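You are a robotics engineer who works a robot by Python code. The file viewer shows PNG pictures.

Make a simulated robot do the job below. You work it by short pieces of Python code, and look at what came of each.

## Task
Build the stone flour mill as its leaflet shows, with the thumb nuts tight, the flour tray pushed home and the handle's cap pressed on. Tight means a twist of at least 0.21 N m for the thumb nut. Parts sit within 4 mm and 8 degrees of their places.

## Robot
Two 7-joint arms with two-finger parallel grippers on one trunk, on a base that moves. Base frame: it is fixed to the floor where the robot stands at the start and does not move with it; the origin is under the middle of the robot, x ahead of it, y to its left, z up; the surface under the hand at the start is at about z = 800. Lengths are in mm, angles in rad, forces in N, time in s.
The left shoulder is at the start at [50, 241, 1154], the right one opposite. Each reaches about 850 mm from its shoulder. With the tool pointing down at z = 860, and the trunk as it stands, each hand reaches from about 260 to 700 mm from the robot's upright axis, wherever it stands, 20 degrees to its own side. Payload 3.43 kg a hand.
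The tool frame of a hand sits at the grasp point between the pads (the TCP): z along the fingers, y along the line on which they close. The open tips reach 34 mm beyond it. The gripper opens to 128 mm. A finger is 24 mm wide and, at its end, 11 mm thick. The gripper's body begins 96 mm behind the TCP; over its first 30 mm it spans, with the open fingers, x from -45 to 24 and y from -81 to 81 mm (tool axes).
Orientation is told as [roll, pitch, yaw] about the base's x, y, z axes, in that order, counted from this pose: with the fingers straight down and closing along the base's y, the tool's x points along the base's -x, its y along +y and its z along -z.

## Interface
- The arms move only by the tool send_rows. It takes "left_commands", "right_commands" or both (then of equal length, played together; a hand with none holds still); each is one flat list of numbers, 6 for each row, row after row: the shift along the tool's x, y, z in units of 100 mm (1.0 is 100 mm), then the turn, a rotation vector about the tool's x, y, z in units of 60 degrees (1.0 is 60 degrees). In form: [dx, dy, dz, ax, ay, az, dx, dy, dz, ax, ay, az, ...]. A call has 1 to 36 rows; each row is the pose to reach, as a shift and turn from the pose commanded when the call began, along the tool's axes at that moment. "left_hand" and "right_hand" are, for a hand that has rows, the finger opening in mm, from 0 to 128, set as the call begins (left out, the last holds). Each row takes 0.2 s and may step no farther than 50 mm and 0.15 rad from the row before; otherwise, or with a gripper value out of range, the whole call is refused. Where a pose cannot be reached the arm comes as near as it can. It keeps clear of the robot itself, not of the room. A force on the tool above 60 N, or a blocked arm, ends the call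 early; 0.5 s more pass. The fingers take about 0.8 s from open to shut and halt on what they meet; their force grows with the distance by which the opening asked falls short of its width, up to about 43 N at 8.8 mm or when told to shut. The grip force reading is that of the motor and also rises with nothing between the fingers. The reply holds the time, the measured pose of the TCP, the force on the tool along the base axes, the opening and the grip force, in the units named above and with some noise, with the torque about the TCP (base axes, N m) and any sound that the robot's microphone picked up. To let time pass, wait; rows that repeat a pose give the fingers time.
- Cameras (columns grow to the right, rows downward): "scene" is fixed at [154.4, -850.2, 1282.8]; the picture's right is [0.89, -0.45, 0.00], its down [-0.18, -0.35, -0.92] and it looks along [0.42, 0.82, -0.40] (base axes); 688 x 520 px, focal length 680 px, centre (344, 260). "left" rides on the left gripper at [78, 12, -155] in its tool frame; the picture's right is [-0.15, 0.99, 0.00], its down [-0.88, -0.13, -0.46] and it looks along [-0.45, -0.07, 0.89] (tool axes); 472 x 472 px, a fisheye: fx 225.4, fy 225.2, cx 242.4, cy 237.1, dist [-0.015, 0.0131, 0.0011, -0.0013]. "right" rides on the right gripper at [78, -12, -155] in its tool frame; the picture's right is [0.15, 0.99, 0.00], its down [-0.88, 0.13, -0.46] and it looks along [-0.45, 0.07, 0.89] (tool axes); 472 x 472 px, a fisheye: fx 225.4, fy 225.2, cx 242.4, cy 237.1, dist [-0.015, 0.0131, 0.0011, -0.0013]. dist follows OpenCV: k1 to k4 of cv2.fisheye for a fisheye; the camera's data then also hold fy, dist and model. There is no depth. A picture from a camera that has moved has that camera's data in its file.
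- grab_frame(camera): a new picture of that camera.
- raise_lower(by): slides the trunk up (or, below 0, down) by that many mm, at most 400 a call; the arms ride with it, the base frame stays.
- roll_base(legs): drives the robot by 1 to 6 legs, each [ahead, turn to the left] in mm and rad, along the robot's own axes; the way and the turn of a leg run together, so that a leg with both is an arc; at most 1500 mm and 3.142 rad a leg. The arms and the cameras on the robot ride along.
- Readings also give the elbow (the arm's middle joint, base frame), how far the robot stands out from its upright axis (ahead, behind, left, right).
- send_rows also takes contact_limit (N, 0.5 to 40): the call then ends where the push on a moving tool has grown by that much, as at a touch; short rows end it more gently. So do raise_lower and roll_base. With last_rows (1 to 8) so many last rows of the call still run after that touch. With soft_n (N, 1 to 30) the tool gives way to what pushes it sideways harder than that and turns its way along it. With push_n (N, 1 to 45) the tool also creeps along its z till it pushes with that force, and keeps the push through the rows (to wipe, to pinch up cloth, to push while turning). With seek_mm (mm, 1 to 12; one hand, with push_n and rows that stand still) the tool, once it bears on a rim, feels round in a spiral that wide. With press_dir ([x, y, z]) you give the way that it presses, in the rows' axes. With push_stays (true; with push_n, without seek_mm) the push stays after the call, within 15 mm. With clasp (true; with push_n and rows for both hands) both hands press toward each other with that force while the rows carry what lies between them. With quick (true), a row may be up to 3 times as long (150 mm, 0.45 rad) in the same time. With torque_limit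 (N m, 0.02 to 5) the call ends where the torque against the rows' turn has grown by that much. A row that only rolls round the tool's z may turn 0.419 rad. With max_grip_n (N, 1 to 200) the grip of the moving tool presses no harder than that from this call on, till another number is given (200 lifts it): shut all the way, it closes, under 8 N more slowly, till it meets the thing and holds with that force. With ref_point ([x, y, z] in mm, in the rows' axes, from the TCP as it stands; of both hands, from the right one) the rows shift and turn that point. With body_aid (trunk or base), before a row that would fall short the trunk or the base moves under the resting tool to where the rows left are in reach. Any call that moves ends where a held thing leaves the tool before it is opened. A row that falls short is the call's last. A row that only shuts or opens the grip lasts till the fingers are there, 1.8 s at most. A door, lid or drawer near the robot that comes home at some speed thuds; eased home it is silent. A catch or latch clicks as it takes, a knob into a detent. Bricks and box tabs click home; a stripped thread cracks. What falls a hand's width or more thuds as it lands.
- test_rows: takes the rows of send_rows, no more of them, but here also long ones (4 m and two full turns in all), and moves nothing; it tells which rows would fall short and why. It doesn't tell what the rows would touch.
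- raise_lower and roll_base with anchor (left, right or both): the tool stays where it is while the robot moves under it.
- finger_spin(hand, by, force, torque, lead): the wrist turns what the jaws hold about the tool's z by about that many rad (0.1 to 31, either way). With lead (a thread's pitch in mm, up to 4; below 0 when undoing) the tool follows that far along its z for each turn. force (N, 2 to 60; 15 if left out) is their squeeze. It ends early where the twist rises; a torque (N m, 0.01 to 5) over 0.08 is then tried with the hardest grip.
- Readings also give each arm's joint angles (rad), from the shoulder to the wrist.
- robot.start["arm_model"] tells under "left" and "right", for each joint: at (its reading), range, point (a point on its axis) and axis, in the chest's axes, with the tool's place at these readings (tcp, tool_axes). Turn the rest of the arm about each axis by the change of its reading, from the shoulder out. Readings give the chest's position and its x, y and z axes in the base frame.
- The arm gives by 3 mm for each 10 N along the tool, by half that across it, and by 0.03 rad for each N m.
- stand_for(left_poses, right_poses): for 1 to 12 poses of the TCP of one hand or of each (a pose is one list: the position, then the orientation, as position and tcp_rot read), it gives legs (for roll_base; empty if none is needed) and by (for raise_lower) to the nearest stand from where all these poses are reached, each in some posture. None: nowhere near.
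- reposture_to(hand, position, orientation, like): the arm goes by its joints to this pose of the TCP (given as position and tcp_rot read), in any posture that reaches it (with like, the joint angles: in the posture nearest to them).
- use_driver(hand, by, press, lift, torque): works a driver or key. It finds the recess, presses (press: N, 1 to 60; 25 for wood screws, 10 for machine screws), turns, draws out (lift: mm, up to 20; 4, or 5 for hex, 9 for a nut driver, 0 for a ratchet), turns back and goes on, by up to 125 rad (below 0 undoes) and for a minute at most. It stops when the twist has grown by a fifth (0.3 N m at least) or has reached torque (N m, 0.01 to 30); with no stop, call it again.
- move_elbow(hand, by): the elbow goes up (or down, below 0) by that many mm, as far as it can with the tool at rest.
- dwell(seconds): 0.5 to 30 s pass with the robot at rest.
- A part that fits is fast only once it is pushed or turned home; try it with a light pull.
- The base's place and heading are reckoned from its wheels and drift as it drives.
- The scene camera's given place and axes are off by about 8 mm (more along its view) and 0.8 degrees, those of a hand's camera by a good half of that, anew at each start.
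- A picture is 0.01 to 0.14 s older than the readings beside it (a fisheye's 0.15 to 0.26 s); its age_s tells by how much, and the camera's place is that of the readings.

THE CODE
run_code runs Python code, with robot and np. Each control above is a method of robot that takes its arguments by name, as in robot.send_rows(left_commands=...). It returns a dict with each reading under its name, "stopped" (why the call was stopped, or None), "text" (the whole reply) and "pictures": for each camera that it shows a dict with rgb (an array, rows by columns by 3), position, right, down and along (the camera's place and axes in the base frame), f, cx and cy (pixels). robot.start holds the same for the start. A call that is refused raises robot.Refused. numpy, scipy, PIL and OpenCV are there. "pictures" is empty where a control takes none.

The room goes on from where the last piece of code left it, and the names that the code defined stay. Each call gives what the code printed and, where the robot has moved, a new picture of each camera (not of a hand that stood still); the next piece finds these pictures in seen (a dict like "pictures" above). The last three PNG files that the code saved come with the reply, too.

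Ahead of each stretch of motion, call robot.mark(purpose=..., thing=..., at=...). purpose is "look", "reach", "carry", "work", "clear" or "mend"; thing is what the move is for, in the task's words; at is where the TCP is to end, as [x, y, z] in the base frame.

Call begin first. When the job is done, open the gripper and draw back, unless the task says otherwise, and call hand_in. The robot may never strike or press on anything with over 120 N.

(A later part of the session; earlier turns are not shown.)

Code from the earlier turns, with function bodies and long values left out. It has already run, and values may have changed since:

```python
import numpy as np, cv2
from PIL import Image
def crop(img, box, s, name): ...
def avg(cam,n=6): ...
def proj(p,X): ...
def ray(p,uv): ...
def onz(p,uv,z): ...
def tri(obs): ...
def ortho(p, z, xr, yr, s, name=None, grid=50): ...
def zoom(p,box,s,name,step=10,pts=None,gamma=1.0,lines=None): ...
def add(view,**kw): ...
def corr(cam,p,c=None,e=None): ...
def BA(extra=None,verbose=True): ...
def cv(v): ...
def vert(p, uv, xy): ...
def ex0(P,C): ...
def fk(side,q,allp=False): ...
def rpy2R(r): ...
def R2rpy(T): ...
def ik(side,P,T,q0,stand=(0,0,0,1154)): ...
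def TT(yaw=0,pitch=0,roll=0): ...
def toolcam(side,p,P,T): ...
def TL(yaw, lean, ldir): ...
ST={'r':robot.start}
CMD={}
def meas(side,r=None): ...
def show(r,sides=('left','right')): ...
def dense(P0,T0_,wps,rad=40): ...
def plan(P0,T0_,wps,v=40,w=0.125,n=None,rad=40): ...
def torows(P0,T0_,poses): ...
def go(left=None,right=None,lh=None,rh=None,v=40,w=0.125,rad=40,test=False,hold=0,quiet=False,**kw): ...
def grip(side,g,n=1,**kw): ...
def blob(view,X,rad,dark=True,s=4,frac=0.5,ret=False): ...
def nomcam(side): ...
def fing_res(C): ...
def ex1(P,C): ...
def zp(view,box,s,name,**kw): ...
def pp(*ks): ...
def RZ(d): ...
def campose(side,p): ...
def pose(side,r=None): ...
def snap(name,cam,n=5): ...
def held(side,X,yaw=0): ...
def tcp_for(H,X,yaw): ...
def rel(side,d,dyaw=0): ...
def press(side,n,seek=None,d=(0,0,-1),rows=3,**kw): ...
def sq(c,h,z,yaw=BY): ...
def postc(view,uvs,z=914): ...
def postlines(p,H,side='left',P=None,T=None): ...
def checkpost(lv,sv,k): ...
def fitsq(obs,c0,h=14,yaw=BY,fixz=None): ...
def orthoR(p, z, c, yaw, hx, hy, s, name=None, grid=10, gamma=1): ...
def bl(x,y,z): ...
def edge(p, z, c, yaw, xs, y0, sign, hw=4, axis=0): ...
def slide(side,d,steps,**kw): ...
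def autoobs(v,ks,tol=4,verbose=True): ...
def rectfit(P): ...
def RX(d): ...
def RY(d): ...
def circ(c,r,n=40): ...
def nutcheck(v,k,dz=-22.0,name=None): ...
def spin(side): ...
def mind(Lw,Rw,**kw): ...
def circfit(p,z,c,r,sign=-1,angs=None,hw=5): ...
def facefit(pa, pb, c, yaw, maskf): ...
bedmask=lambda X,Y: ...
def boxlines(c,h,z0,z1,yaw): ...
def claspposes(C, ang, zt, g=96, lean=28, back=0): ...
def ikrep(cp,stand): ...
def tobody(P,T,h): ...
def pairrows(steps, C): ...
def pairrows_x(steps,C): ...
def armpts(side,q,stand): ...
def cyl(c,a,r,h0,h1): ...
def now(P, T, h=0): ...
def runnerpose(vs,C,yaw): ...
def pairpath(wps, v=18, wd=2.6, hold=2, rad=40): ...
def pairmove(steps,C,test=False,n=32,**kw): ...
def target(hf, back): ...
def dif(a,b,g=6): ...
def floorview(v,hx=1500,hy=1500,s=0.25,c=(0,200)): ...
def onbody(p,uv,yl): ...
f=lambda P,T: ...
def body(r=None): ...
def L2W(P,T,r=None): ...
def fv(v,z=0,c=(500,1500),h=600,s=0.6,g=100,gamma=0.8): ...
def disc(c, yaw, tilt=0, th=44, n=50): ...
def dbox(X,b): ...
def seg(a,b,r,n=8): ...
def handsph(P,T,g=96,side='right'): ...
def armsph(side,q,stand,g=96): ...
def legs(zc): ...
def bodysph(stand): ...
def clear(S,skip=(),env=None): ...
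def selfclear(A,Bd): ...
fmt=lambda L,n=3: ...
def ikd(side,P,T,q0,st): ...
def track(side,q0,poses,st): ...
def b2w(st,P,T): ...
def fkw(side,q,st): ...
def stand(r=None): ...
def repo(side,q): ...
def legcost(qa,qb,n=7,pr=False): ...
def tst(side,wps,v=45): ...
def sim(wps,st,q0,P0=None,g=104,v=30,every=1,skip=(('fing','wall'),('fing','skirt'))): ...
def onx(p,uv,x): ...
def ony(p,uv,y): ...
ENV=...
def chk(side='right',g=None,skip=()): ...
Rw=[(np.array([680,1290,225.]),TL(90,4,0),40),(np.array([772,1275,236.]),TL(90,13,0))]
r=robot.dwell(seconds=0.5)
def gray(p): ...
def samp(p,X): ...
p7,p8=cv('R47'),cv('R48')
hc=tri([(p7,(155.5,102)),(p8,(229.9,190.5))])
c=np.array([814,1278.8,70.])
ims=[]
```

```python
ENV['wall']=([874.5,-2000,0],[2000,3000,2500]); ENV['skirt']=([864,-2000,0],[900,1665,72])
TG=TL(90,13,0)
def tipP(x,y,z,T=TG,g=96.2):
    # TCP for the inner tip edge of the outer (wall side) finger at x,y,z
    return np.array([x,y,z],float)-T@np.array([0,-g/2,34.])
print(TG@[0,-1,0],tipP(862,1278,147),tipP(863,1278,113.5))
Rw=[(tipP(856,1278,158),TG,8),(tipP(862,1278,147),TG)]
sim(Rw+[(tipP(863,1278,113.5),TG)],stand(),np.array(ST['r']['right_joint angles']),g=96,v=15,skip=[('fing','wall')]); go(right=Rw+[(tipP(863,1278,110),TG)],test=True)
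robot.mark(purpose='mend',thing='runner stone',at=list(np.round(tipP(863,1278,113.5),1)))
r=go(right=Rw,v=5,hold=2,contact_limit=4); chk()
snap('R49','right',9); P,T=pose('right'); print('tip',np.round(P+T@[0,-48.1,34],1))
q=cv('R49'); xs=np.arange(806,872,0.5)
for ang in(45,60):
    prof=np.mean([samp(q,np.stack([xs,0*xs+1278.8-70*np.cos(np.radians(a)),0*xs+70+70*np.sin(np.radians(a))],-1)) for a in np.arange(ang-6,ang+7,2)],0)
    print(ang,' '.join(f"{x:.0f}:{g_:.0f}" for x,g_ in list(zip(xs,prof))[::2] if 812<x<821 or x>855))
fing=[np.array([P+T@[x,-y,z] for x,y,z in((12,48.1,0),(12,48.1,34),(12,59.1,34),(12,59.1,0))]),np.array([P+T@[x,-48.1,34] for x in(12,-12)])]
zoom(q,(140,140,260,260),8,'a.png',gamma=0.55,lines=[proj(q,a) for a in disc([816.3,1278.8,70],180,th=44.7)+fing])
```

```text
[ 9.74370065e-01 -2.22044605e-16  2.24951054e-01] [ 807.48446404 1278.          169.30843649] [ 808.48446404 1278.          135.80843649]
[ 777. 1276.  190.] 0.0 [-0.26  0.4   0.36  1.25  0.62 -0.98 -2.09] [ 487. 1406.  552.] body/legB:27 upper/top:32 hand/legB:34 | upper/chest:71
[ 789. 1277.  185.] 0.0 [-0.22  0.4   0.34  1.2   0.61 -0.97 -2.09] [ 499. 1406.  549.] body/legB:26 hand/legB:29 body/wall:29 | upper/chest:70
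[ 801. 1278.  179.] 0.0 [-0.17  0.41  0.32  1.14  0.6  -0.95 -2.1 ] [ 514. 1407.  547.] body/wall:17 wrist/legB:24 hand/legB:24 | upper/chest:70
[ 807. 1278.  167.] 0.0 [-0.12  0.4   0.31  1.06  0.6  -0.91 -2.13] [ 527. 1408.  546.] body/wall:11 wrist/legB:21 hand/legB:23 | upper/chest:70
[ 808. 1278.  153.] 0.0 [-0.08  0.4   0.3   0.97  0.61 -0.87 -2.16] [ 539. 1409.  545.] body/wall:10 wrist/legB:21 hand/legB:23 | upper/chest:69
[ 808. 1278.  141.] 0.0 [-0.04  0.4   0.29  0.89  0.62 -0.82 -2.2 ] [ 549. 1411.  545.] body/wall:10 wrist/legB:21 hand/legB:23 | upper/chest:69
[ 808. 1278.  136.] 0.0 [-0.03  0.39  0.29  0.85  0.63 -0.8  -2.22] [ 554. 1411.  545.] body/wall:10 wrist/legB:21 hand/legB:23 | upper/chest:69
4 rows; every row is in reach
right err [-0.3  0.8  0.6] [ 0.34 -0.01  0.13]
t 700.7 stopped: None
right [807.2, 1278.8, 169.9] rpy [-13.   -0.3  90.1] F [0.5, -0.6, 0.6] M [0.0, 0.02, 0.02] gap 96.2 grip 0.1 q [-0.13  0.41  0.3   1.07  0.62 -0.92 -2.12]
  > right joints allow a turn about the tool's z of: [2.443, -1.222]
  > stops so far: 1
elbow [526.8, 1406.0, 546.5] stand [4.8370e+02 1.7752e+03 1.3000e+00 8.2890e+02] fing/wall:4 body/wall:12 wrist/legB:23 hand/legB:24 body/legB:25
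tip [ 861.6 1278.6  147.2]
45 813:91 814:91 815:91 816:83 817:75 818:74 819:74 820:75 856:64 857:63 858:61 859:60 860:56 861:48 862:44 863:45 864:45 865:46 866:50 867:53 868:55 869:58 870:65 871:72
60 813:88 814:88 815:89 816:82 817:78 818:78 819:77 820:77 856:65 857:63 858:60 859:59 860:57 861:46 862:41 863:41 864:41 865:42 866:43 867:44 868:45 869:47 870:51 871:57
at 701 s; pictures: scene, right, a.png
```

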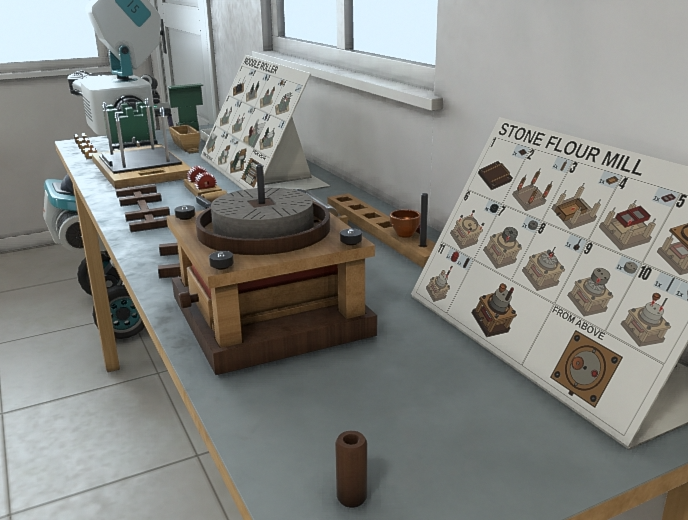

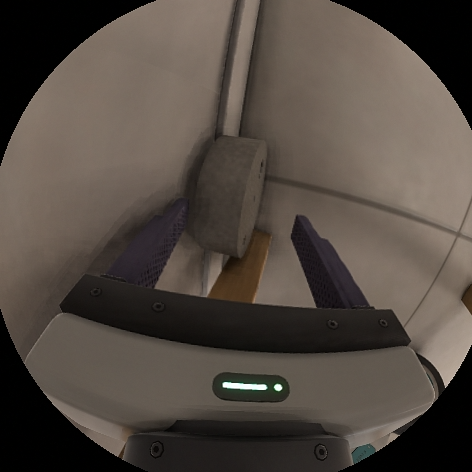

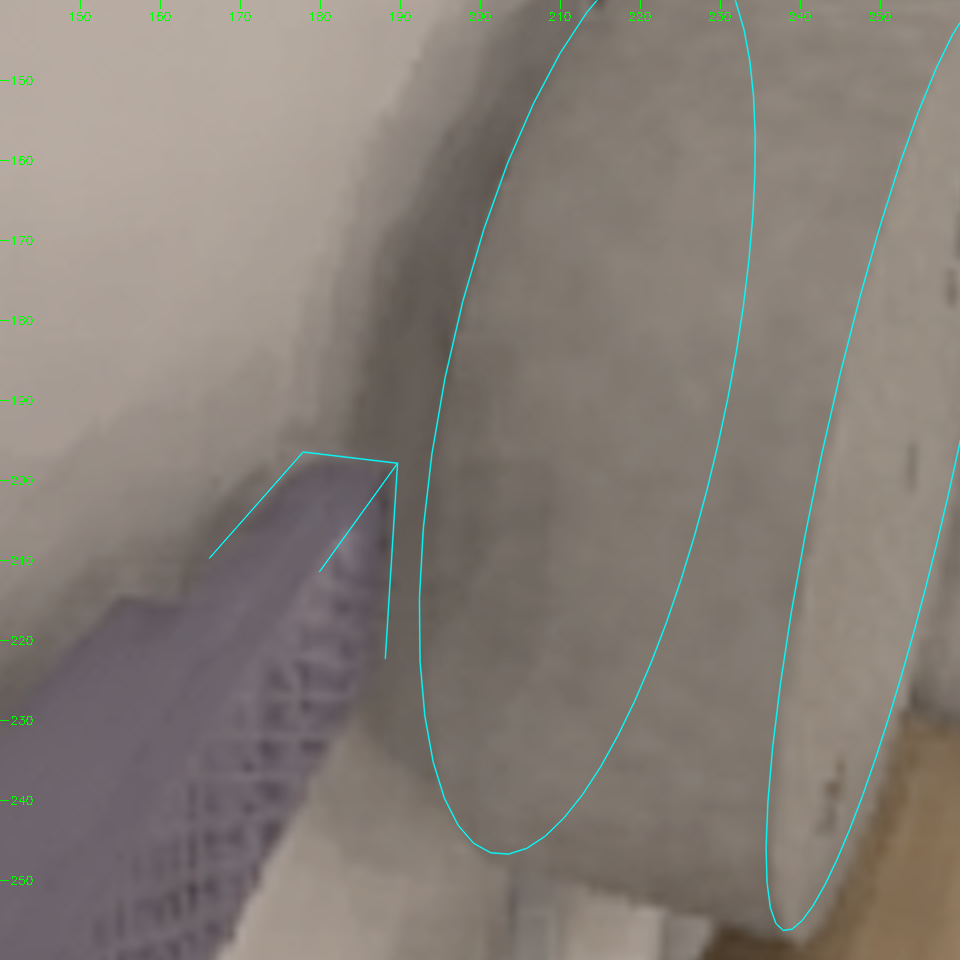

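```python
r=go(right=[rel('right',[0.6,0,-5]),rel('right',[0.4,0,-34.5])],v=3,rad=2,hold=2,contact_limit=14); chk()
snap('R50','right',9); P,T=pose('right'); print('tip',np.round(P+T@[0,-48.1,34],1))
q=cv('R50'); zoom(q,(130,120,330,300),5,'a.png',gamma=0.55,lines=[proj(q,a) for a in disc([816.0,1278.8,70],180,th=44.7)])
```

```text
t 703.2 stopped: stopped in row 10 (right hand): the force on the tool changed by as much as was asked; the commanded pose now lies on the row's line, as far along as the tool got
right [807.6, 1277.3, 153.0] rpy [-13.6  -0.1  89.8] F [-1.1, -1.3, 1.3] M [0.03, -0.05, -0.03] gap 96.1 grip 0.0 q [-0.09  0.4   0.29  0.97  0.64 -0.85 -2.17]
  > right joints allow a turn about the tool's z of: [6.283, -1.222]
  > stops so far: 1
  > stopped in row 10 (right hand): the force on the tool changed by as much as was asked; the commanded pose now lies on the row's line, as far along as the tool got
elbow [538.4, 1409.3, 545.0] stand [4.8370e+02 1.7752e+03 1.3000e+00 8.2880e+02] fing/wall:3 body/wall:12 wrist/legB:22 hand/legB:23 body/legB:25
tip [ 862.1 1277.5  130.5]
at 703 s; pictures: scene, right, a.png
```

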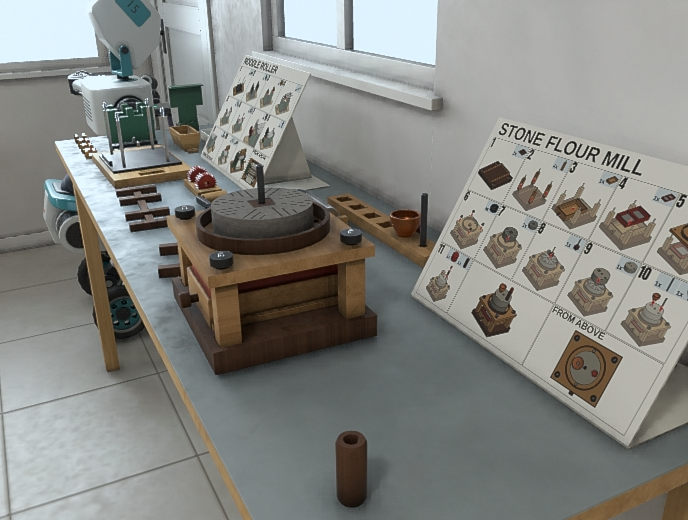

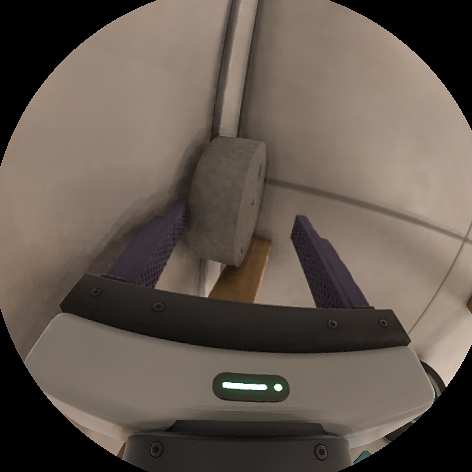

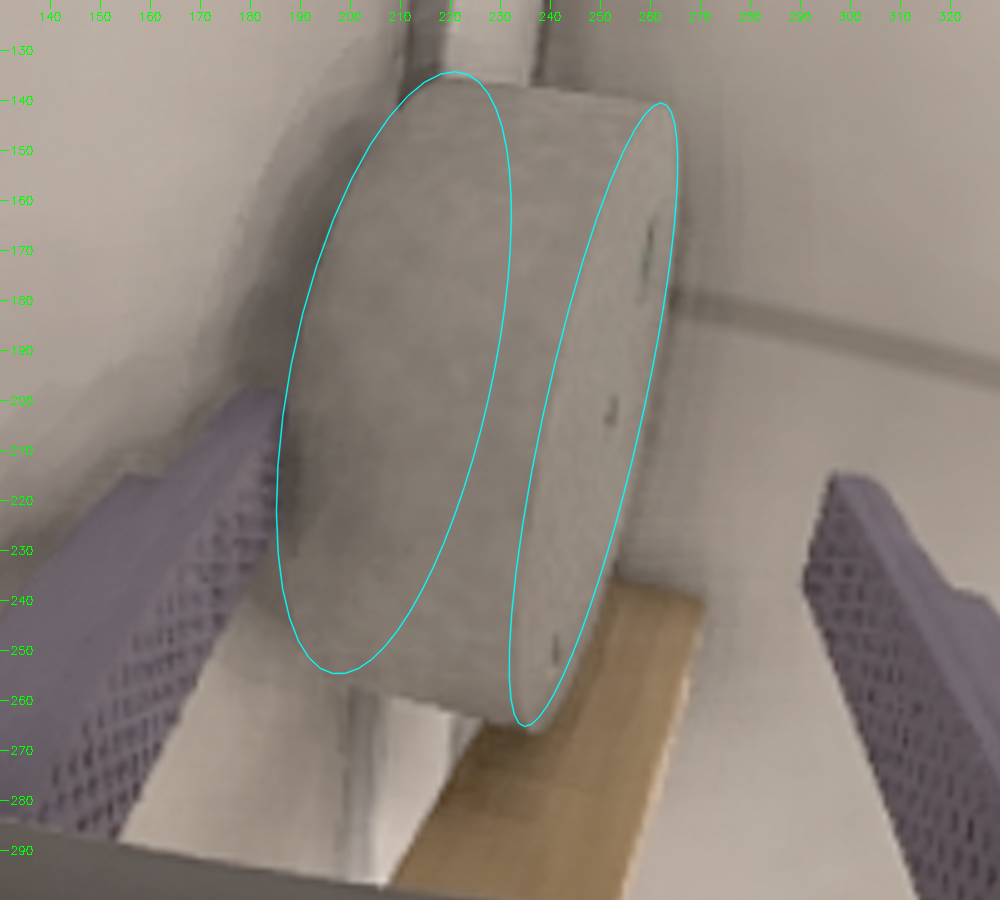

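```python
P,T=pose('right'); CMD['right']=(P,T); Pg=np.array([808.3,1277.5,135.5])
ps=[(P,T)]*2+[(P+(Pg-P)*s,TG) for s in(.15,.35,.55,.75,.9,1,1)]
r=robot.send_rows(right_commands=torows(P,T,ps),right_hand=74,contact_limit=25); show(r,('right',)); CMD['right']=(Pg,TG) if not r['stopped'] else pose('right')
snap('R51','right',9); P,T=pose('right'); print('tip',np.round(P+T@[0,-37,34],1))
q=cv('R51'); zoom(q,(130,120,330,320),5,'a.png',gamma=0.55,lines=[proj(q,a) for a in disc([816.0-70*np.sin(0.11),1278.8,70*np.cos(.11)],180,-6.3,th=44.7)])
```

```text
t 705.6 stopped: None
right [810.9, 1278.8, 138.1] rpy [-13.1  -0.2  89.8] F [2.1, 0.2, 2.2] M [-0.05, -0.03, -0.01] gap 73.9 grip 0.9 q [-0.02  0.4   0.27  0.84  0.65 -0.8  -2.21]
  > right joints allow a turn about the tool's z of: [6.283, -1.047]
  > stops so far: 1
tip [ 854.2 1278.6  112.1]
at 706 s; pictures: scene, right, a.png
```

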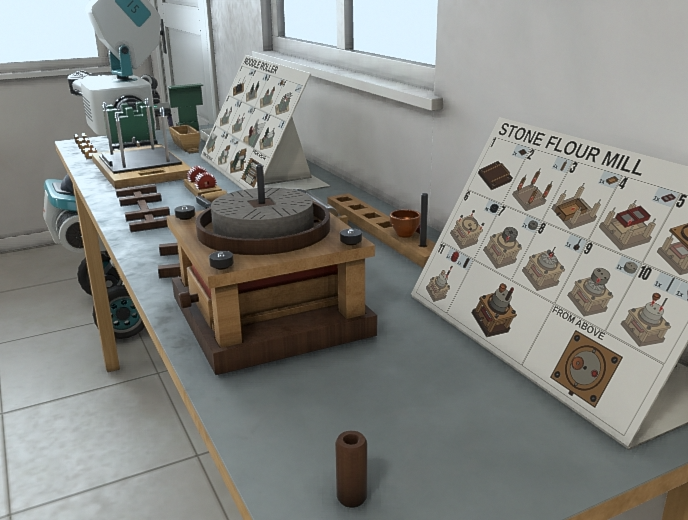

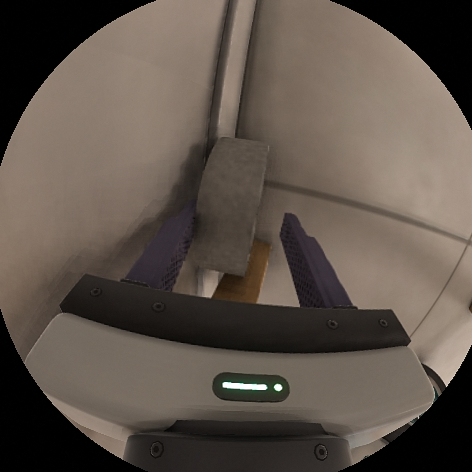

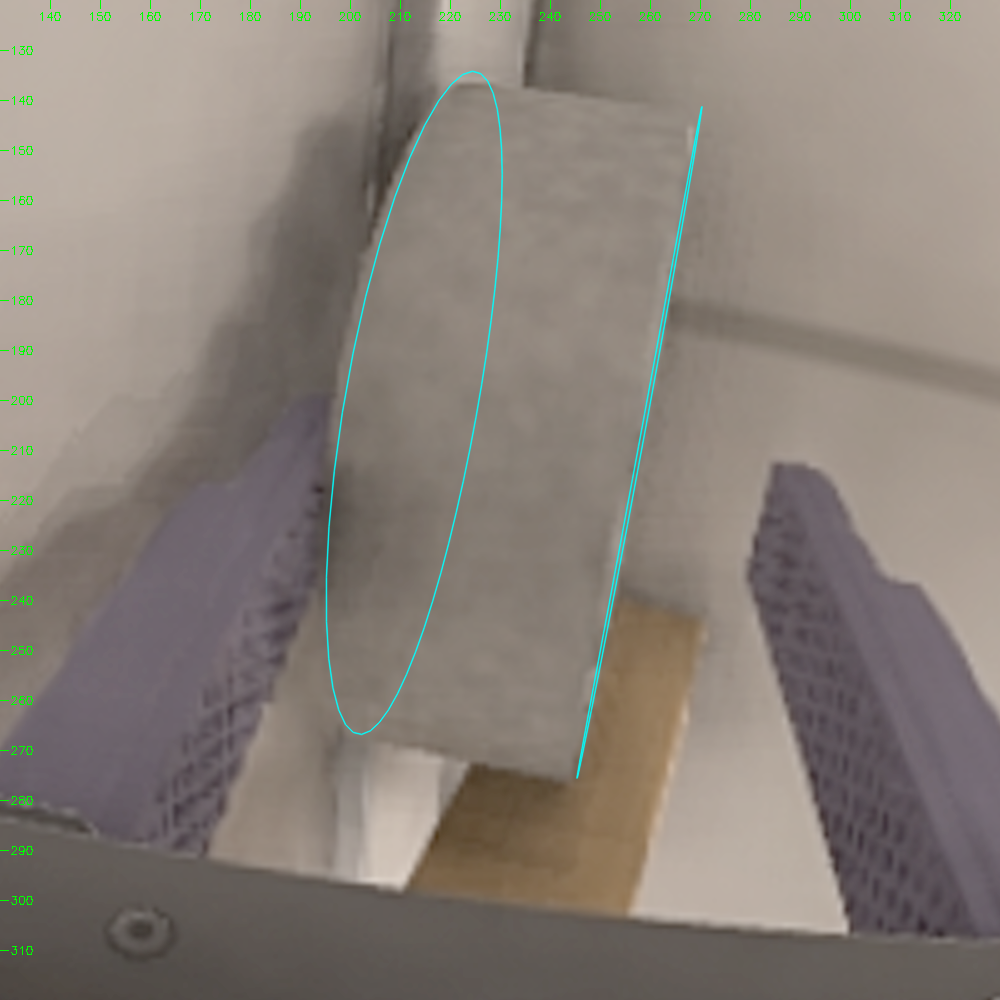

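```python
P,T=CMD['right']; Pg=P+[-1.5,0,-3]
r=robot.send_rows(right_commands=torows(P,T,[((P+Pg)/2,T)]+[(Pg,T)]*5),right_hand=0,max_grip_n=200); show(r,('right',)); CMD['right']=(Pg,T)
snap('R52','right',9); P,T=pose('right'); print(P,np.round(np.degrees(R2rpy(T)),1))
def helddisc(P,T,cz,cx=0,th=45):
    t=np.linspace(0,2*np.pi,60); return [P+np.stack([cx+70*np.cos(t),0*t+y,cz+70*np.sin(t)],-1)@T.T for y in(-th/2,th/2)]
q=cv('R52'); zoom(q,(150,120,330,320),5,'a.png',gamma=0.55,lines=[proj(q,a) for a in helddisc(P,T,64)])
```

```text
t 706.8 stopped: None
right [807.3, 1278.7, 134.2] rpy [-12.8  -0.1  90.1] F [2.3, -0.7, 3.8] M [-0.05, -0.14, 0.01] gap 44.8 grip 42.3 q [-0.02  0.4   0.26  0.83  0.65 -0.79 -2.22]
  > right joints allow a turn about the tool's z of: [6.283, -1.047]
  > stops so far: 1
[ 807.25557677 1278.87689428  134.27450435] [-12.8  -0.1  90.1]
at 707 s; pictures: scene, right, a.png
```

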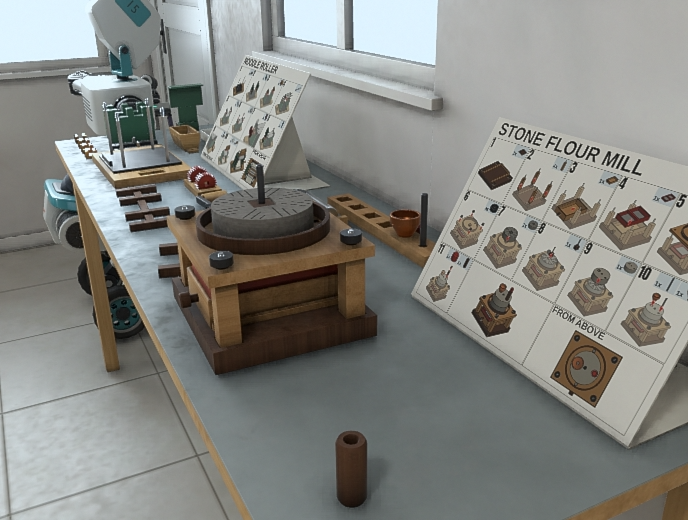

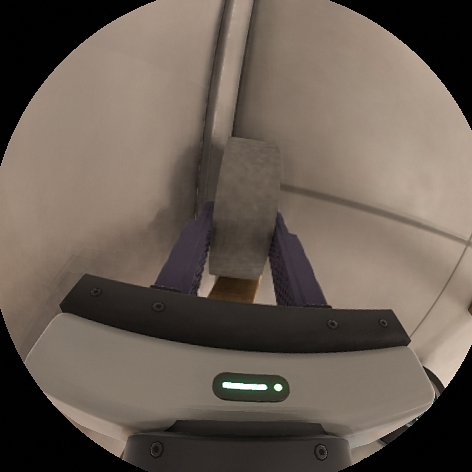

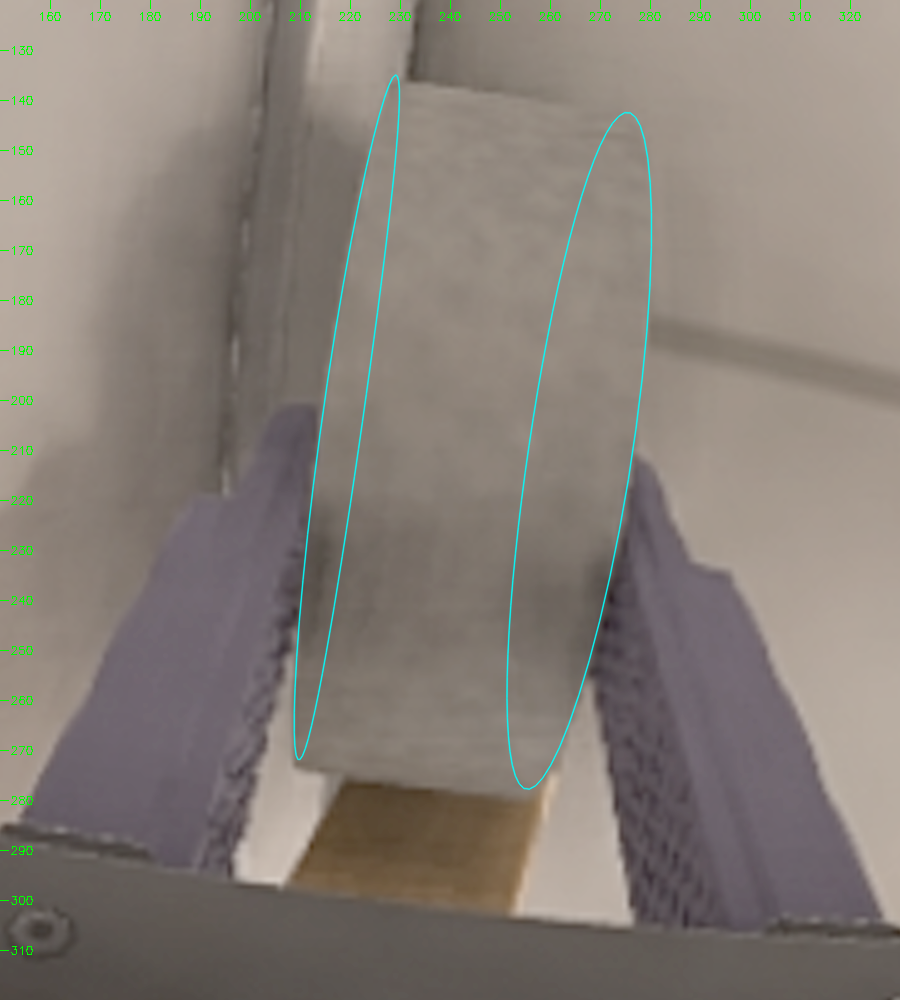

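```python
_hs=handsph; HOLD={'on':True,'cz':63.,'cx':-1.5}
def handsph(P,T,g=96,side='right'):
    S=_hs(P,T,g,side)
    if side=='right' and HOLD['on']:
        S['stone']=[(P+T@[HOLD['cx']+58*np.cos(a),y,HOLD['cz']+58*np.sin(a)],12.5) for a in np.arange(0,6.28,.3) for y in(-10,10)]
    return S
Rw=[(np.array([797,1271,160.]),TL(90,12,0),15),(np.array([690,1275,185.]),TL(90,3,0),40),(np.array([680,1430,215.]),TL(90,0,0),40),(np.array([700,1492,275.]),TL(90,0,0))]
q1=sim(Rw,stand(),np.array(ST['r']['right_joint angles']),g=45,v=25,skip=[]); go(right=Rw,test=True,v=25)
```

```text
[ 804. 1277.  142.] 0.0 [-0.06  0.41  0.27  0.9   0.64 -0.83 -2.19] [ 545. 1407.  546.] stone/legB:-0 stone/floor:9 stone/skirt:12 | upper/chest:70
[ 791. 1272.  160.] 0.0 [-0.14  0.42  0.3   1.03  0.64 -0.89 -2.14] [ 522. 1403.  549.] stone/legB:5 body/wall:24 stone/skirt:25 | upper/chest:71
[ 767. 1272.  167.] 0.0 [-0.21  0.43  0.31  1.12  0.62 -0.95 -2.1 ] [ 503. 1401.  551.] stone/legB:4 body/legB:31 upper/top:31 | upper/chest:72
[ 742. 1273.  173.] 0.0 [-0.28  0.43  0.33  1.2   0.62 -1.   -2.07] [ 483. 1400.  555.] stone/legB:15 body/legB:30 upper/top:31 | upper/chest:72
[ 718. 1275.  179.] 0.0 [-0.35  0.43  0.34  1.27  0.61 -1.04 -2.05] [ 465. 1400.  560.] body/legB:29 upper/top:30 upper/apron:31 | upper/chest:73
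[ 697. 1287.  186.] 0.0 [-0.41  0.41  0.34  1.36  0.58 -1.09 -2.  ] [ 447. 1404.  563.] body/legB:24 upper/top:31 upper/apron:32 | upper/chest:72
[ 688. 1310.  192.] 0.0 [-0.46  0.37  0.34  1.46  0.54 -1.12 -1.94] [ 432. 1414.  564.] body/legB:18 elbow/legF:27 upper/top:34 | upper/chest:70
[ 686. 1335.  197.] 0.0 [-0.48  0.33  0.31  1.54  0.48 -1.15 -1.88] [ 423. 1425.  563.] body/legB:18 elbow/legF:23 upper/legF:34 | upper/chest:67
[ 685. 1359.  201.] 0.0 [-0.5   0.29  0.29  1.61  0.43 -1.18 -1.83] [ 416. 1437.  561.] body/legB:19 elbow/legF:22 upper/legF:33 | upper/chest:65
[ 683. 1384.  206.] 0.0 [-0.52  0.26  0.26  1.67  0.37 -1.22 -1.78] [ 410. 1449.  560.] body/legB:20 elbow/legF:24 upper/legF:35 | upper/chest:62
[ 682. 1409.  212.] 0.0 [-0.53  0.22  0.22  1.73  0.31 -1.25 -1.74] [ 406. 1461.  558.] body/legB:20 elbow/legF:30 upper/legF:41 | upper/chest:59
[ 683. 1432.  223.] 0.0 [-0.54  0.18  0.19  1.8   0.26 -1.3  -1.69] [ 402. 1472.  557.] body/legB:29 elbow/legF:36 upper/legF:47 | upper/chest:56
[ 687. 1453.  237.] 0.0 [-0.54  0.15  0.16  1.87  0.22 -1.35 -1.65] [ 400. 1481.  557.] body/legB:43 elbow/legF:43 sh/top:53 | upper/chest:54
[ 693. 1471.  254.] 0.0 [-0.54  0.13  0.13  1.94  0.18 -1.42 -1.62] [ 400. 1489.  555.] elbow/legF:50 cam/legB:51 sh/top:53 | upper/chest:52
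[ 698. 1486.  269.] 0.0 [-0.53  0.11  0.1   2.    0.15 -1.47 -1.59] [ 401. 1496.  553.] cam/legB:46 sh/top:53 elbow/legF:56 | stone/leg:38
[ 700. 1492.  275.] 0.0 [-0.53  0.1   0.09  2.02  0.13 -1.5  -1.58] [ 402. 1498.  553.] cam/legB:45 sh/top:53 upper/top:58 | stone/leg:32
16 rows; every row is in reach
at 707 s; pictures: scene
```

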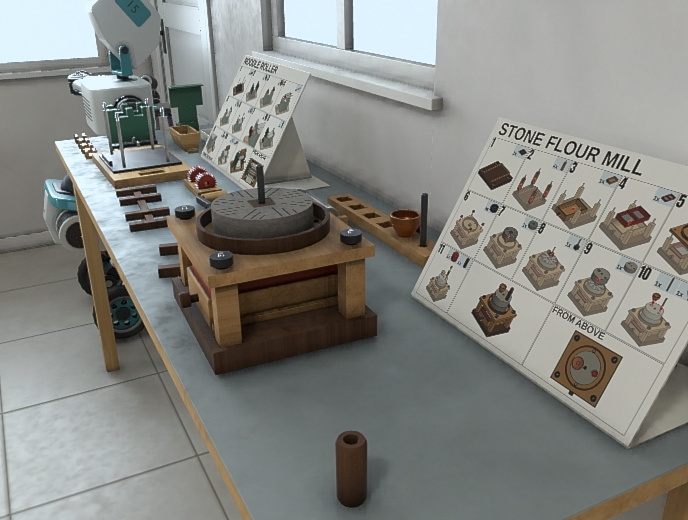

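```python
robot.mark(purpose='mend',thing='runner stone',at=[685,1276,180])
Rw=[(np.array([799,1270,158.]),TL(90,12,0),12),(np.array([760,1268,168.]),TL(90,9,0),20),(np.array([682,1276,180.]),TL(90,2,0))]
r=go(right=Rw,v=13,hold=3); chk(); print(r.get('right_mean force'))
snap('R53','right',9); P,T=pose('right')
q=cv('R53'); zoom(q,(150,120,330,320),5,'a.png',gamma=0.55,lines=[proj(q,a) for a in helddisc(P,T,63,-1.5)])
```

```text
right err [ 0.2 -0.2  0.1] [0.17 0.45 0.24]
t 710.8 stopped: None
right [682.2, 1275.8, 180.1] rpy [-1.5 -0.2 90.2] F [1.1, 0.3, -17.9] M [-0.05, 0.01, -0.01] gap 44.8 grip 42.8 q [-0.42  0.42  0.36  1.32  0.59 -1.08 -2.04]
  > right joints allow a turn about the tool's z of: [1.92, -1.571]
  > stops so far: 1
elbow [448.1, 1400.6, 563.3] stand [4.8510e+02 1.7748e+03 1.3000e+00 8.2970e+02] upper/top:30 upper/apron:30 body/legB:39 elbow/legF:41 stone/floor:47
[-0.13, -0.13, -17.37]
at 711 s; pictures: scene, right, a.png
```

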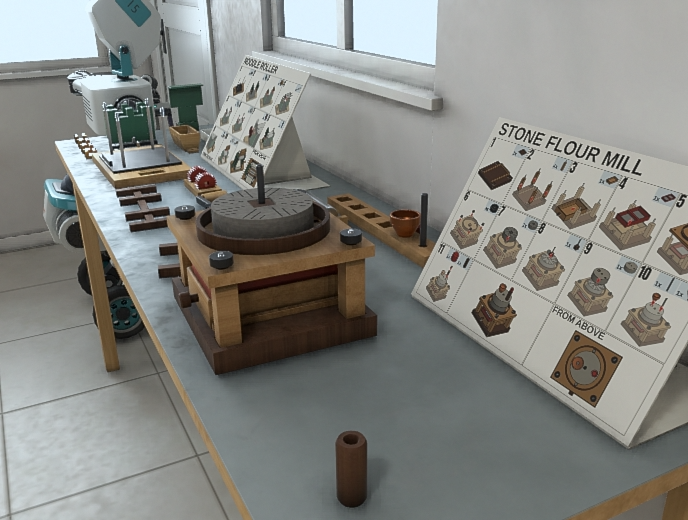

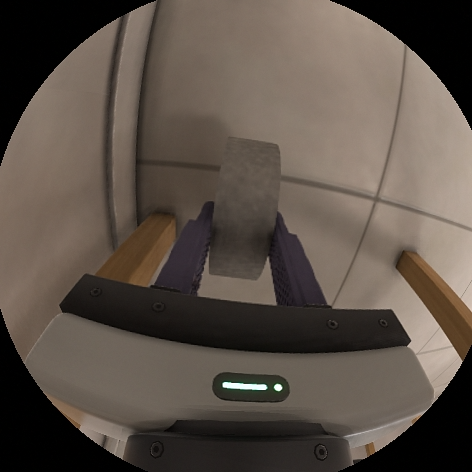

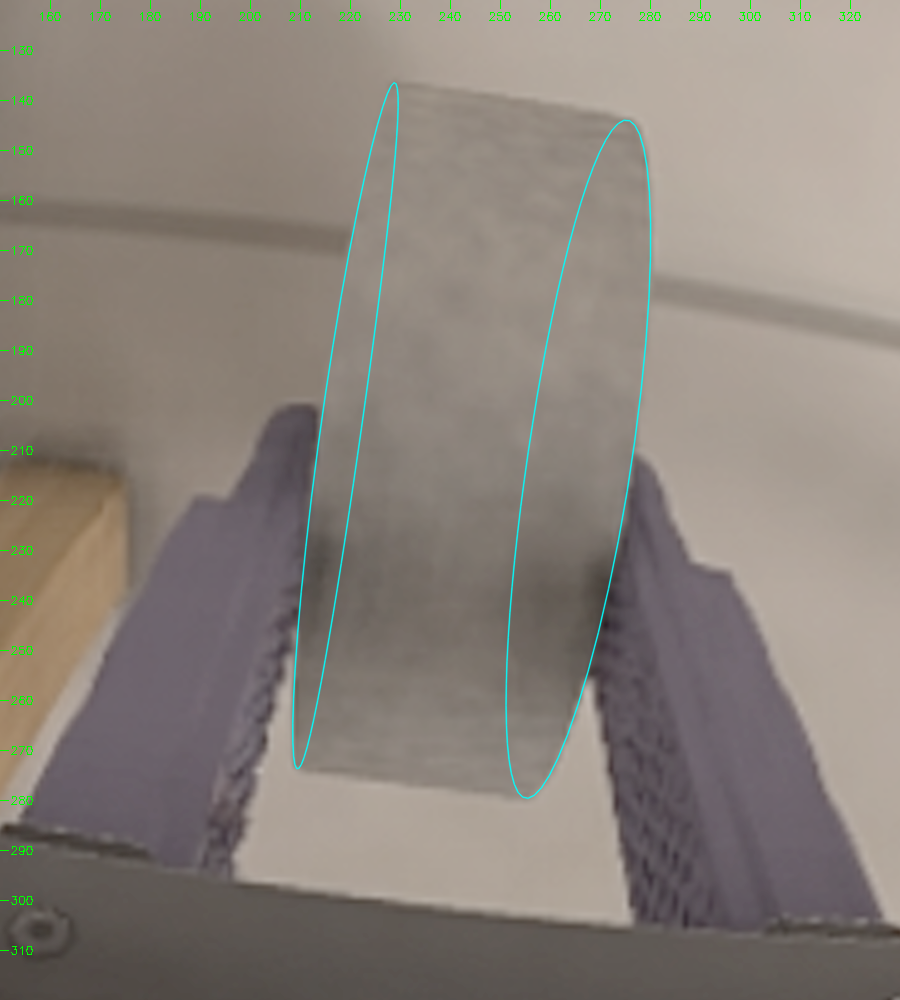

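```python
robot.mark(purpose='mend',thing='runner stone',at=[705,1500,320])
r=robot.raise_lower(by=38); show(r,('right',)); chk()
CMD['right']=(CMD['right'][0]+[0,0,38],CMD['right'][1]); CMD['left']=pose('left')
Rw=[(np.array([678,1440,228.]),TL(90,0,0),40),(np.array([706,1502,322.]),TL(90,0,0))]
q1=sim(Rw,stand(),np.array(ST['r']['right_joint angles']),g=45,v=25,skip=[],every=2); go(right=Rw,test=True,v=20)
r=go(right=Rw,v=20,hold=1); chk()
```

```text
t 711.9 stopped: None
right [683.4, 1277.0, 218.4] rpy [-1.5 -0.3 90.1] F [-0.3, 0.2, -16.9] M [-0.03, -0.01, 0.0] gap 44.8 grip 42.9 q [-0.42  0.42  0.35  1.32  0.6  -1.08 -2.03]
  > stops so far: 1
elbow [445.7, 1400.4, 605.5] stand [4.8540e+02 1.7743e+03 1.3000e+00 8.6780e+02] upper/top:10 upper/apron:11 body/legB:39 elbow/legF:41 elbow/apron:48
[ 684. 1286.  219.] 0.0 [-0.43  0.41  0.35  1.35  0.58 -1.09 -2.01] [ 445. 1403.  603.] upper/top:12 upper/apron:14 body/legB:32 | upper/chest:72
[ 682. 1331.  222.] 0.0 [-0.46  0.33  0.31  1.48  0.48 -1.12 -1.91] [ 430. 1425.  599.] body/legB:21 upper/top:21 elbow/legF:29 | upper/chest:67
[ 681. 1379.  224.] 0.0 [-0.49  0.25  0.25  1.58  0.37 -1.16 -1.81] [ 419. 1449.  595.] body/legB:22 elbow/legF:31 upper/top:32 | upper/chest:61
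[ 680. 1426.  231.] 0.0 [-0.51  0.17  0.19  1.68  0.26 -1.2  -1.73] [ 411. 1474.  592.] body/legB:28 upper/top:42 elbow/legF:43 | upper/chest:55
[ 688. 1461.  260.] 0.0 [-0.53  0.12  0.15  1.82  0.18 -1.31 -1.66] [ 404. 1491.  592.] upper/top:49 body/legB:50 elbow/legF:54 | upper/chest:51
[ 699. 1487.  299.] 0.0 [-0.53  0.09  0.11  1.97  0.13 -1.45 -1.61] [ 404. 1502.  591.] cam/legB:45 upper/top:54 elbow/legF:63 | stone/leg:36
[ 706. 1502.  322.] 0.0 [-0.51  0.07  0.08  2.04  0.1  -1.53 -1.59] [ 407. 1508.  589.] cam/legB:42 upper/top:57 sh/top:67 | stone/leg:18
15 rows; every row is in reach
right err [1.3 0.5 2. ] [0.29 0.34 0.13]
t 715.3 stopped: None
right [707.3, 1502.5, 324.0] rpy [ 0.3 -0.3 90.1] F [-0.1, -0.1, -17.3] M [-0.02, -0.05, -0.03] gap 44.8 grip 42.8 q [-0.5   0.09  0.07  2.04  0.11 -1.55 -1.57]
  > right joints allow a turn about the tool's z of: [0.349, -2.443]
  > stops so far: 1
elbow [409.9, 1500.4, 585.7] stand [4.8540e+02 1.7746e+03 1.3000e+00 8.6780e+02] cam/legB:38 upper/top:55 sh/top:67 elbow/legF:68 stone/legB:71
at 715 s; pictures: scene, right, left
```

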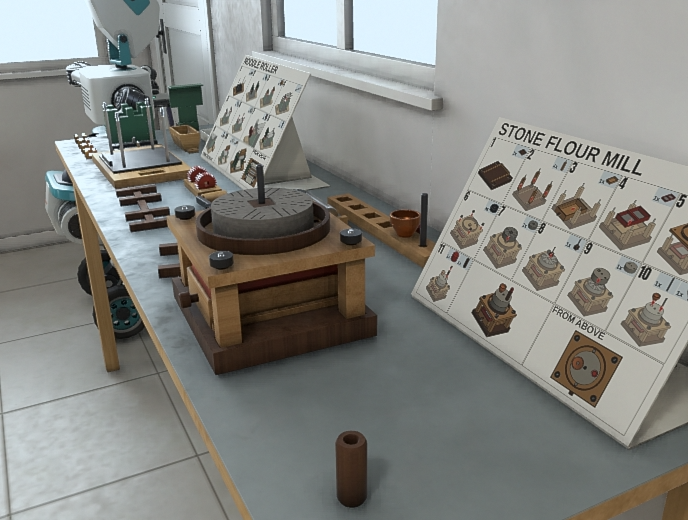

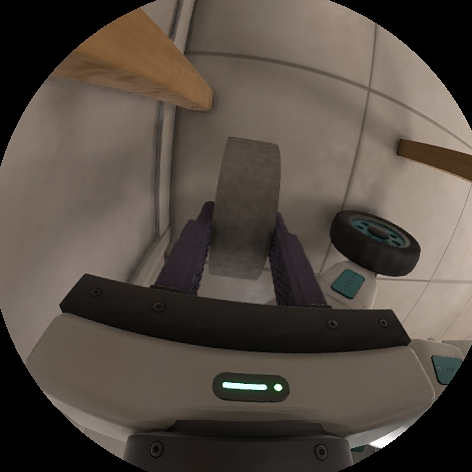

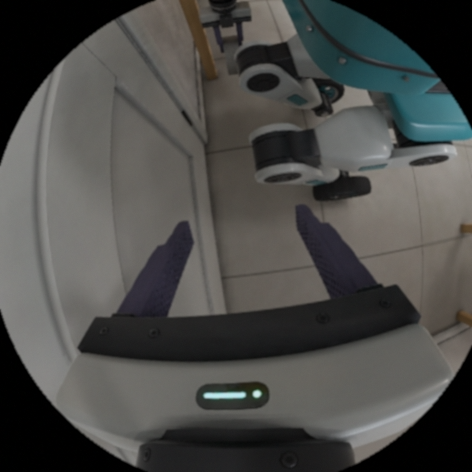

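```python
np.set_printoptions(suppress=True)
st=stand(); s2=st[:3]+(st[3]+165,); qN=np.array(ST['r']['right_joint angles'])
print(fmt(clear(armsph('right',qN,s2,45)),4))
Rw=[b2w(s2,[240,-245,560],TL(125,0,0)),b2w(s2,[262,-222,610],TL(200,0,0)),b2w(s2,[270,-222,625],TL(270,0,0))]
q2=sim(Rw,s2,qN,g=45,v=30,skip=[],every=2)
# handle direction in the grip
p7=cv('R47'); hh=onx(p7,(144.8,132.5),816.5); hf=onx(p7,(162.8,80.5),816.5); print(hh,hf,np.degrees(np.arctan2((hh-hf)[1],(hh-hf)[2])))
def TH(hd,pitch=0):
    # tool level, pointing to heading hd, tool y up; pitch>0 points it up
    return RZ(hd)@RY(-pitch)@np.array([[0,0,1],[1,0,0],[0,1,0.]])
print(np.linalg.det(TH(0)),TL(270,0,0),TH(0,-90))
ENV0=ENV
for bx in(-60,-120,-180):
    sP=(bx,0,0,1160); C=np.array([462.5,15.5,1065.])
    for hd in(36,):
        T=TH(hd); P=C-T@[-1.5,0,63]
        ps=plan(*fkw('right',q2,sP),[b2w(sP,[400,-200,880],TH(10,-45)),(P,T),(P-[0,0,55],T),(P-[0,0,55]-T[:,2]*60,T)],v=40)
        tr=track('right',q2,ps,sP); print(bx)
        for i in(3,6,9,12,len(tr)-4,len(tr)-1): print('  ',np.round(ps[i][0]),round(tr[i][1],1),np.round(tr[i][0],2),np.round(tr[i][2]),fmt(selfclear(armsph('right',tr[i][0],sP,45),bodysph(sP)),2))
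```

```text
elbow/top:26 cam/apron:35 upper/top:37 wrist/top:37
[ 711. 1505.  495.] 0.0 [-0.5   0.1   0.05  2.06  0.12 -1.57 -1.6 ] [ 412. 1499.  752.] elbow/top:22 cam/apron:32 upper/top:33 | stone/leg:33
[ 719. 1517.  521.] 0.0 [-0.47  0.17 -0.02  2.14  0.15 -1.66 -1.72] [ 421. 1479.  752.] elbow/top:2 upper/top:13 fore/top:18 | stone/leg:37
[ 728. 1529.  548.] 0.0 [-0.42  0.25 -0.1   2.2   0.19 -1.75 -1.85] [ 438. 1458.  750.] elbow/top:-16 upper/top:-5 fore/top:-0 | stone/leg:46
[ 733. 1537.  564.] 0.0 [-0.37  0.32 -0.17  2.24  0.24 -1.8  -1.99] [ 454. 1437.  751.] elbow/top:-32 upper/top:-21 fore/top:-16 | stone/leg:54
[ 737. 1542.  575.] 0.0 [-0.33  0.4  -0.23  2.26  0.3  -1.82 -2.14] [ 470. 1417.  754.] elbow/top:-40 upper/top:-35 elbow/apron:-29 | stone/leg:58
[ 742. 1547.  585.] 0.0 [-0.27  0.47 -0.29  2.28  0.36 -1.84 -2.3 ] [ 487. 1399.  759.] upper/top:-49 elbow/apron:-47 elbow/top:-45 | stone/leg:65
[ 745. 1551.  594.] 0.0 [-0.22  0.53 -0.35  2.29  0.42 -1.85 -2.46] [ 505. 1383.  764.] elbow/apron:-63 upper/apron:-52 elbow/top:-50 | stone/leg:73
[ 749. 1554.  601.] 0.0 [-0.16  0.59 -0.4   2.3   0.48 -1.85 -2.63] [ 522. 1368.  771.] elbow/apron:-59 elbow/top:-57 fore/top:-51 | upper/chest:79
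[ 752. 1556.  608.] 0.0 [-0.1   0.64 -0.46  2.31  0.53 -1.85 -2.81] [ 537. 1356.  779.] elbow/top:-65 upper/stuff:-56 upper/top:-54 | upper/chest:82
[ 754. 1558.  613.] 0.0 [-0.03  0.71 -0.54  2.31  0.6  -1.82 -2.97] [ 555. 1340.  791.] upper/stuff:-69 elbow/top:-67 upper/top:-56 | upper/chest:86
[ 756. 1559.  617.] 0.0 [ 0.28  0.94 -0.9   2.32  0.78 -1.63 -2.97] [ 612. 1295.  849.] upper/stuff:-108 elbow/stuff:-107 fore/stuff:-91 | upper/chest:99
[ 758. 1559.  620.] 0.0 [ 0.94  1.06 -1.63  2.32  0.92 -1.36 -2.97] [ 683. 1278.  932.] elbow/stuff:-126 upper/stuff:-115 fore/stuff:-114 | stone/leg:104
[ 759. 1559.  623.] 0.0 [ 1.6   0.89 -2.37  2.32  1.   -1.02 -2.97] [ 754. 1308. 1025.] fore/stuff:-52 elbow/stuff:-33 upper/stuff:-22 | stone/leg:105
[ 760. 1559.  625.] 6.1 [ 1.74  0.75 -2.54  2.33  0.98 -0.91 -2.97] [ 779. 1337. 1056.] fore/stuff:-30 elbow/stuff:-2 upper/stuff:2 | upper/chest:98
[ 816.5        1322.32125814   94.60223068] [ 816.5        1244.59926211   53.40938922] 62.076304634829846
1.0 [[ 0.  1.  0.]
 [ 1. -0.  0.]
 [ 0.  0. -1.]] [[ 0.  1.  0.]
 [ 1.  0.  0.]
 [ 0.  0. -1.]]
-60
   [ 274. -209.  816.] 3.2 [ 1.8   0.89 -2.46  2.48  0.61 -1.08 -2.9 ] [ 193. -474. 1192.] cam/belly:96 wrist/belly:103
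   [ 333. -196.  877.] 19.1 [ 1.7   1.   -2.29  2.48  0.3  -1.15 -2.97] [ 171. -493. 1171.] upper/chest:108 wrist/belly:111
   [ 366. -134.  948.] 24.9 [ 1.56  0.98 -2.09  2.48 -0.03 -1.1  -2.97] [ 176. -489. 1149.] wrist/belly:105 upper/chest:108
   [ 395.  -61. 1023.] 1.2 [ 1.47  0.9  -1.92  2.48 -0.29 -1.08 -2.97] [ 196. -472. 1132.] wrist/belly:96 hand/belly:103
   [ 410.  -21. 1046.] 0.0 [ 1.41  0.81 -1.88  2.36 -0.53 -1.   -2.89] [ 214. -452. 1117.] upper/chest:101 wrist/belly:105
   [ 362.  -56. 1010.] 0.0 [ 1.27  0.95 -1.99  2.47 -0.79 -1.03 -2.85] [ 174. -483. 1095.] wrist/belly:73 cam/belly:74
-120
   [ 215. -209.  816.] 3.3 [ 1.8   0.89 -2.45  2.48  0.61 -1.08 -2.9 ] [ 133. -474. 1192.] cam/belly:97 wrist/belly:103
   [ 275. -196.  877.] 17.7 [ 1.71  1.   -2.29  2.48  0.3  -1.15 -2.97] [ 111. -493. 1171.] upper/chest:108 wrist/belly:111
   [ 329. -133.  949.] 5.3 [ 1.62  0.98 -2.11  2.48  0.02 -1.09 -2.97] [ 117. -489. 1159.] upper/chest:108 wrist/belly:111
   [ 381.  -60. 1024.] 0.0 [ 1.59  0.85 -1.99  2.34 -0.26 -0.96 -2.87] [ 147. -463. 1157.] upper/chest:103 wrist/belly:136
   [ 410.  -21. 1046.] 0.0 [ 1.51  0.76 -1.92  2.17 -0.53 -0.87 -2.75] [ 167. -441. 1139.] upper/chest:100 wrist/belly:161
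   [ 362.  -56. 1010.] 0.0 [ 1.4   0.9  -1.99  2.29 -0.74 -0.91 -2.72] [ 132. -473. 1116.] upper/chest:105 wrist/belly:125
-180
   [ 157. -209.  819.] 4.4 [ 1.79  0.9  -2.43  2.48  0.6  -1.09 -2.92] [  70. -477. 1189.] cam/belly:98 wrist/belly:104
   [ 223. -193.  883.] 15.7 [ 1.7   1.   -2.27  2.48  0.27 -1.15 -2.97] [  51. -493. 1171.] upper/chest:108 wrist/belly:112
   [ 295. -129.  953.] 0.0 [ 1.7   0.94 -2.15  2.42  0.03 -1.03 -2.93] [  66. -482. 1175.] upper/chest:106 wrist/belly:128
   [ 367.  -61. 1023.] 0.0 [ 1.65  0.81 -2.01  2.18 -0.25 -0.84 -2.8 ] [  98. -452. 1169.] upper/chest:101 upper/belly:168
   [ 408.  -22. 1049.] 0.0 [ 1.54  0.71 -1.9   1.96 -0.55 -0.72 -2.65] [ 118. -428. 1146.] upper/chest:97 upper/belly:160
   [ 362.  -56. 1010.] 0.0 [ 1.43  0.84 -1.94  2.09 -0.73 -0.77 -2.62] [  87. -460. 1122.] upper/chest:103 upper/belly:162
at 715 s; pictures: none, as the robot has not moved
```

```python
robot.mark(purpose='mend',thing='runner stone',at=[140,1545,730])
r=robot.raise_lower(by=165); show(r,('right',)); chk()
CMD['right']=(CMD['right'][0]+[0,0,165],CMD['right'][1]); st=stand()
Rw=[b2w(st,[238,-250,555],TL(90,0,0))+(25,),b2w(st,[250,-222,590],TL(90,0,0))]
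q1=sim(Rw,st,np.array(ST['r']['right_joint angles']),g=45,v=25,skip=[]); go(right=Rw,test=True,v=22)
ok=min(clear(armsph('right',q1,(st[0]-d,st[1]-d*0.023,st[2],z),45))[0][0] for d in range(0,600,30) for z in(st[3],1100,1160)); print('clearance on the way back',ok)
```

```text
t 717.8 stopped: None
right [708.4, 1502.5, 487.2] rpy [ 0.3 -0.3 90.1] F [-0.5, 0.5, -17.7] M [-0.04, -0.01, 0.01] gap 44.8 grip 42.9 q [-0.5   0.08  0.07  2.04  0.11 -1.55 -1.58]
  > stops so far: 1
elbow [412.8, 1508.6, 748.1] stand [ 485.5 1774.1    1.3 1031.7] elbow/top:27 cam/apron:36 wrist/top:38 upper/top:38 cam/legB:38
[ 711. 1505.  495.] 0.0 [-0.5   0.08  0.06  2.06  0.1  -1.58 -1.57] [ 412. 1505.  750.] elbow/top:28 cam/apron:31 wrist/top:37 | stone/leg:33
[ 716. 1512.  513.] 0.0 [-0.48  0.07  0.05  2.12  0.09 -1.64 -1.56] [ 417. 1508.  748.] cam/apron:23 elbow/top:31 cam/legB:36 | stone/leg:36
[ 722. 1520.  533.] 0.0 [-0.46  0.07  0.03  2.17  0.07 -1.72 -1.55] [ 423. 1510.  745.] cam/apron:21 elbow/top:34 cam/legB:36 | stone/leg:43
[ 728. 1530.  552.] 0.0 [-0.43  0.06  0.    2.22  0.05 -1.79 -1.54] [ 432. 1514.  742.] cam/apron:29 cam/top:32 cam/legB:39 | upper/chest:44
[ 734. 1542.  570.] 0.0 [-0.39  0.04 -0.03  2.26  0.03 -1.87 -1.52] [ 442. 1520.  738.] cam/top:23 cam/apron:41 cam/legB:45 | upper/chest:42
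[ 739. 1553.  584.] 0.0 [-0.36  0.02 -0.07  2.28 -0.   -1.93 -1.5 ] [ 452. 1526.  734.] cam/top:24 cam/apron:52 elbow/top:53 | upper/chest:40
[ 741. 1558.  590.] 0.0 [-0.34  0.02 -0.08  2.29 -0.01 -1.95 -1.49] [ 456. 1529.  733.] cam/top:26 body/wall:51 elbow/top:56 | upper/chest:39
7 rows; every row is in reach
clearance on the way back 15.963102929810809
at 718 s; pictures: scene, right, left
```

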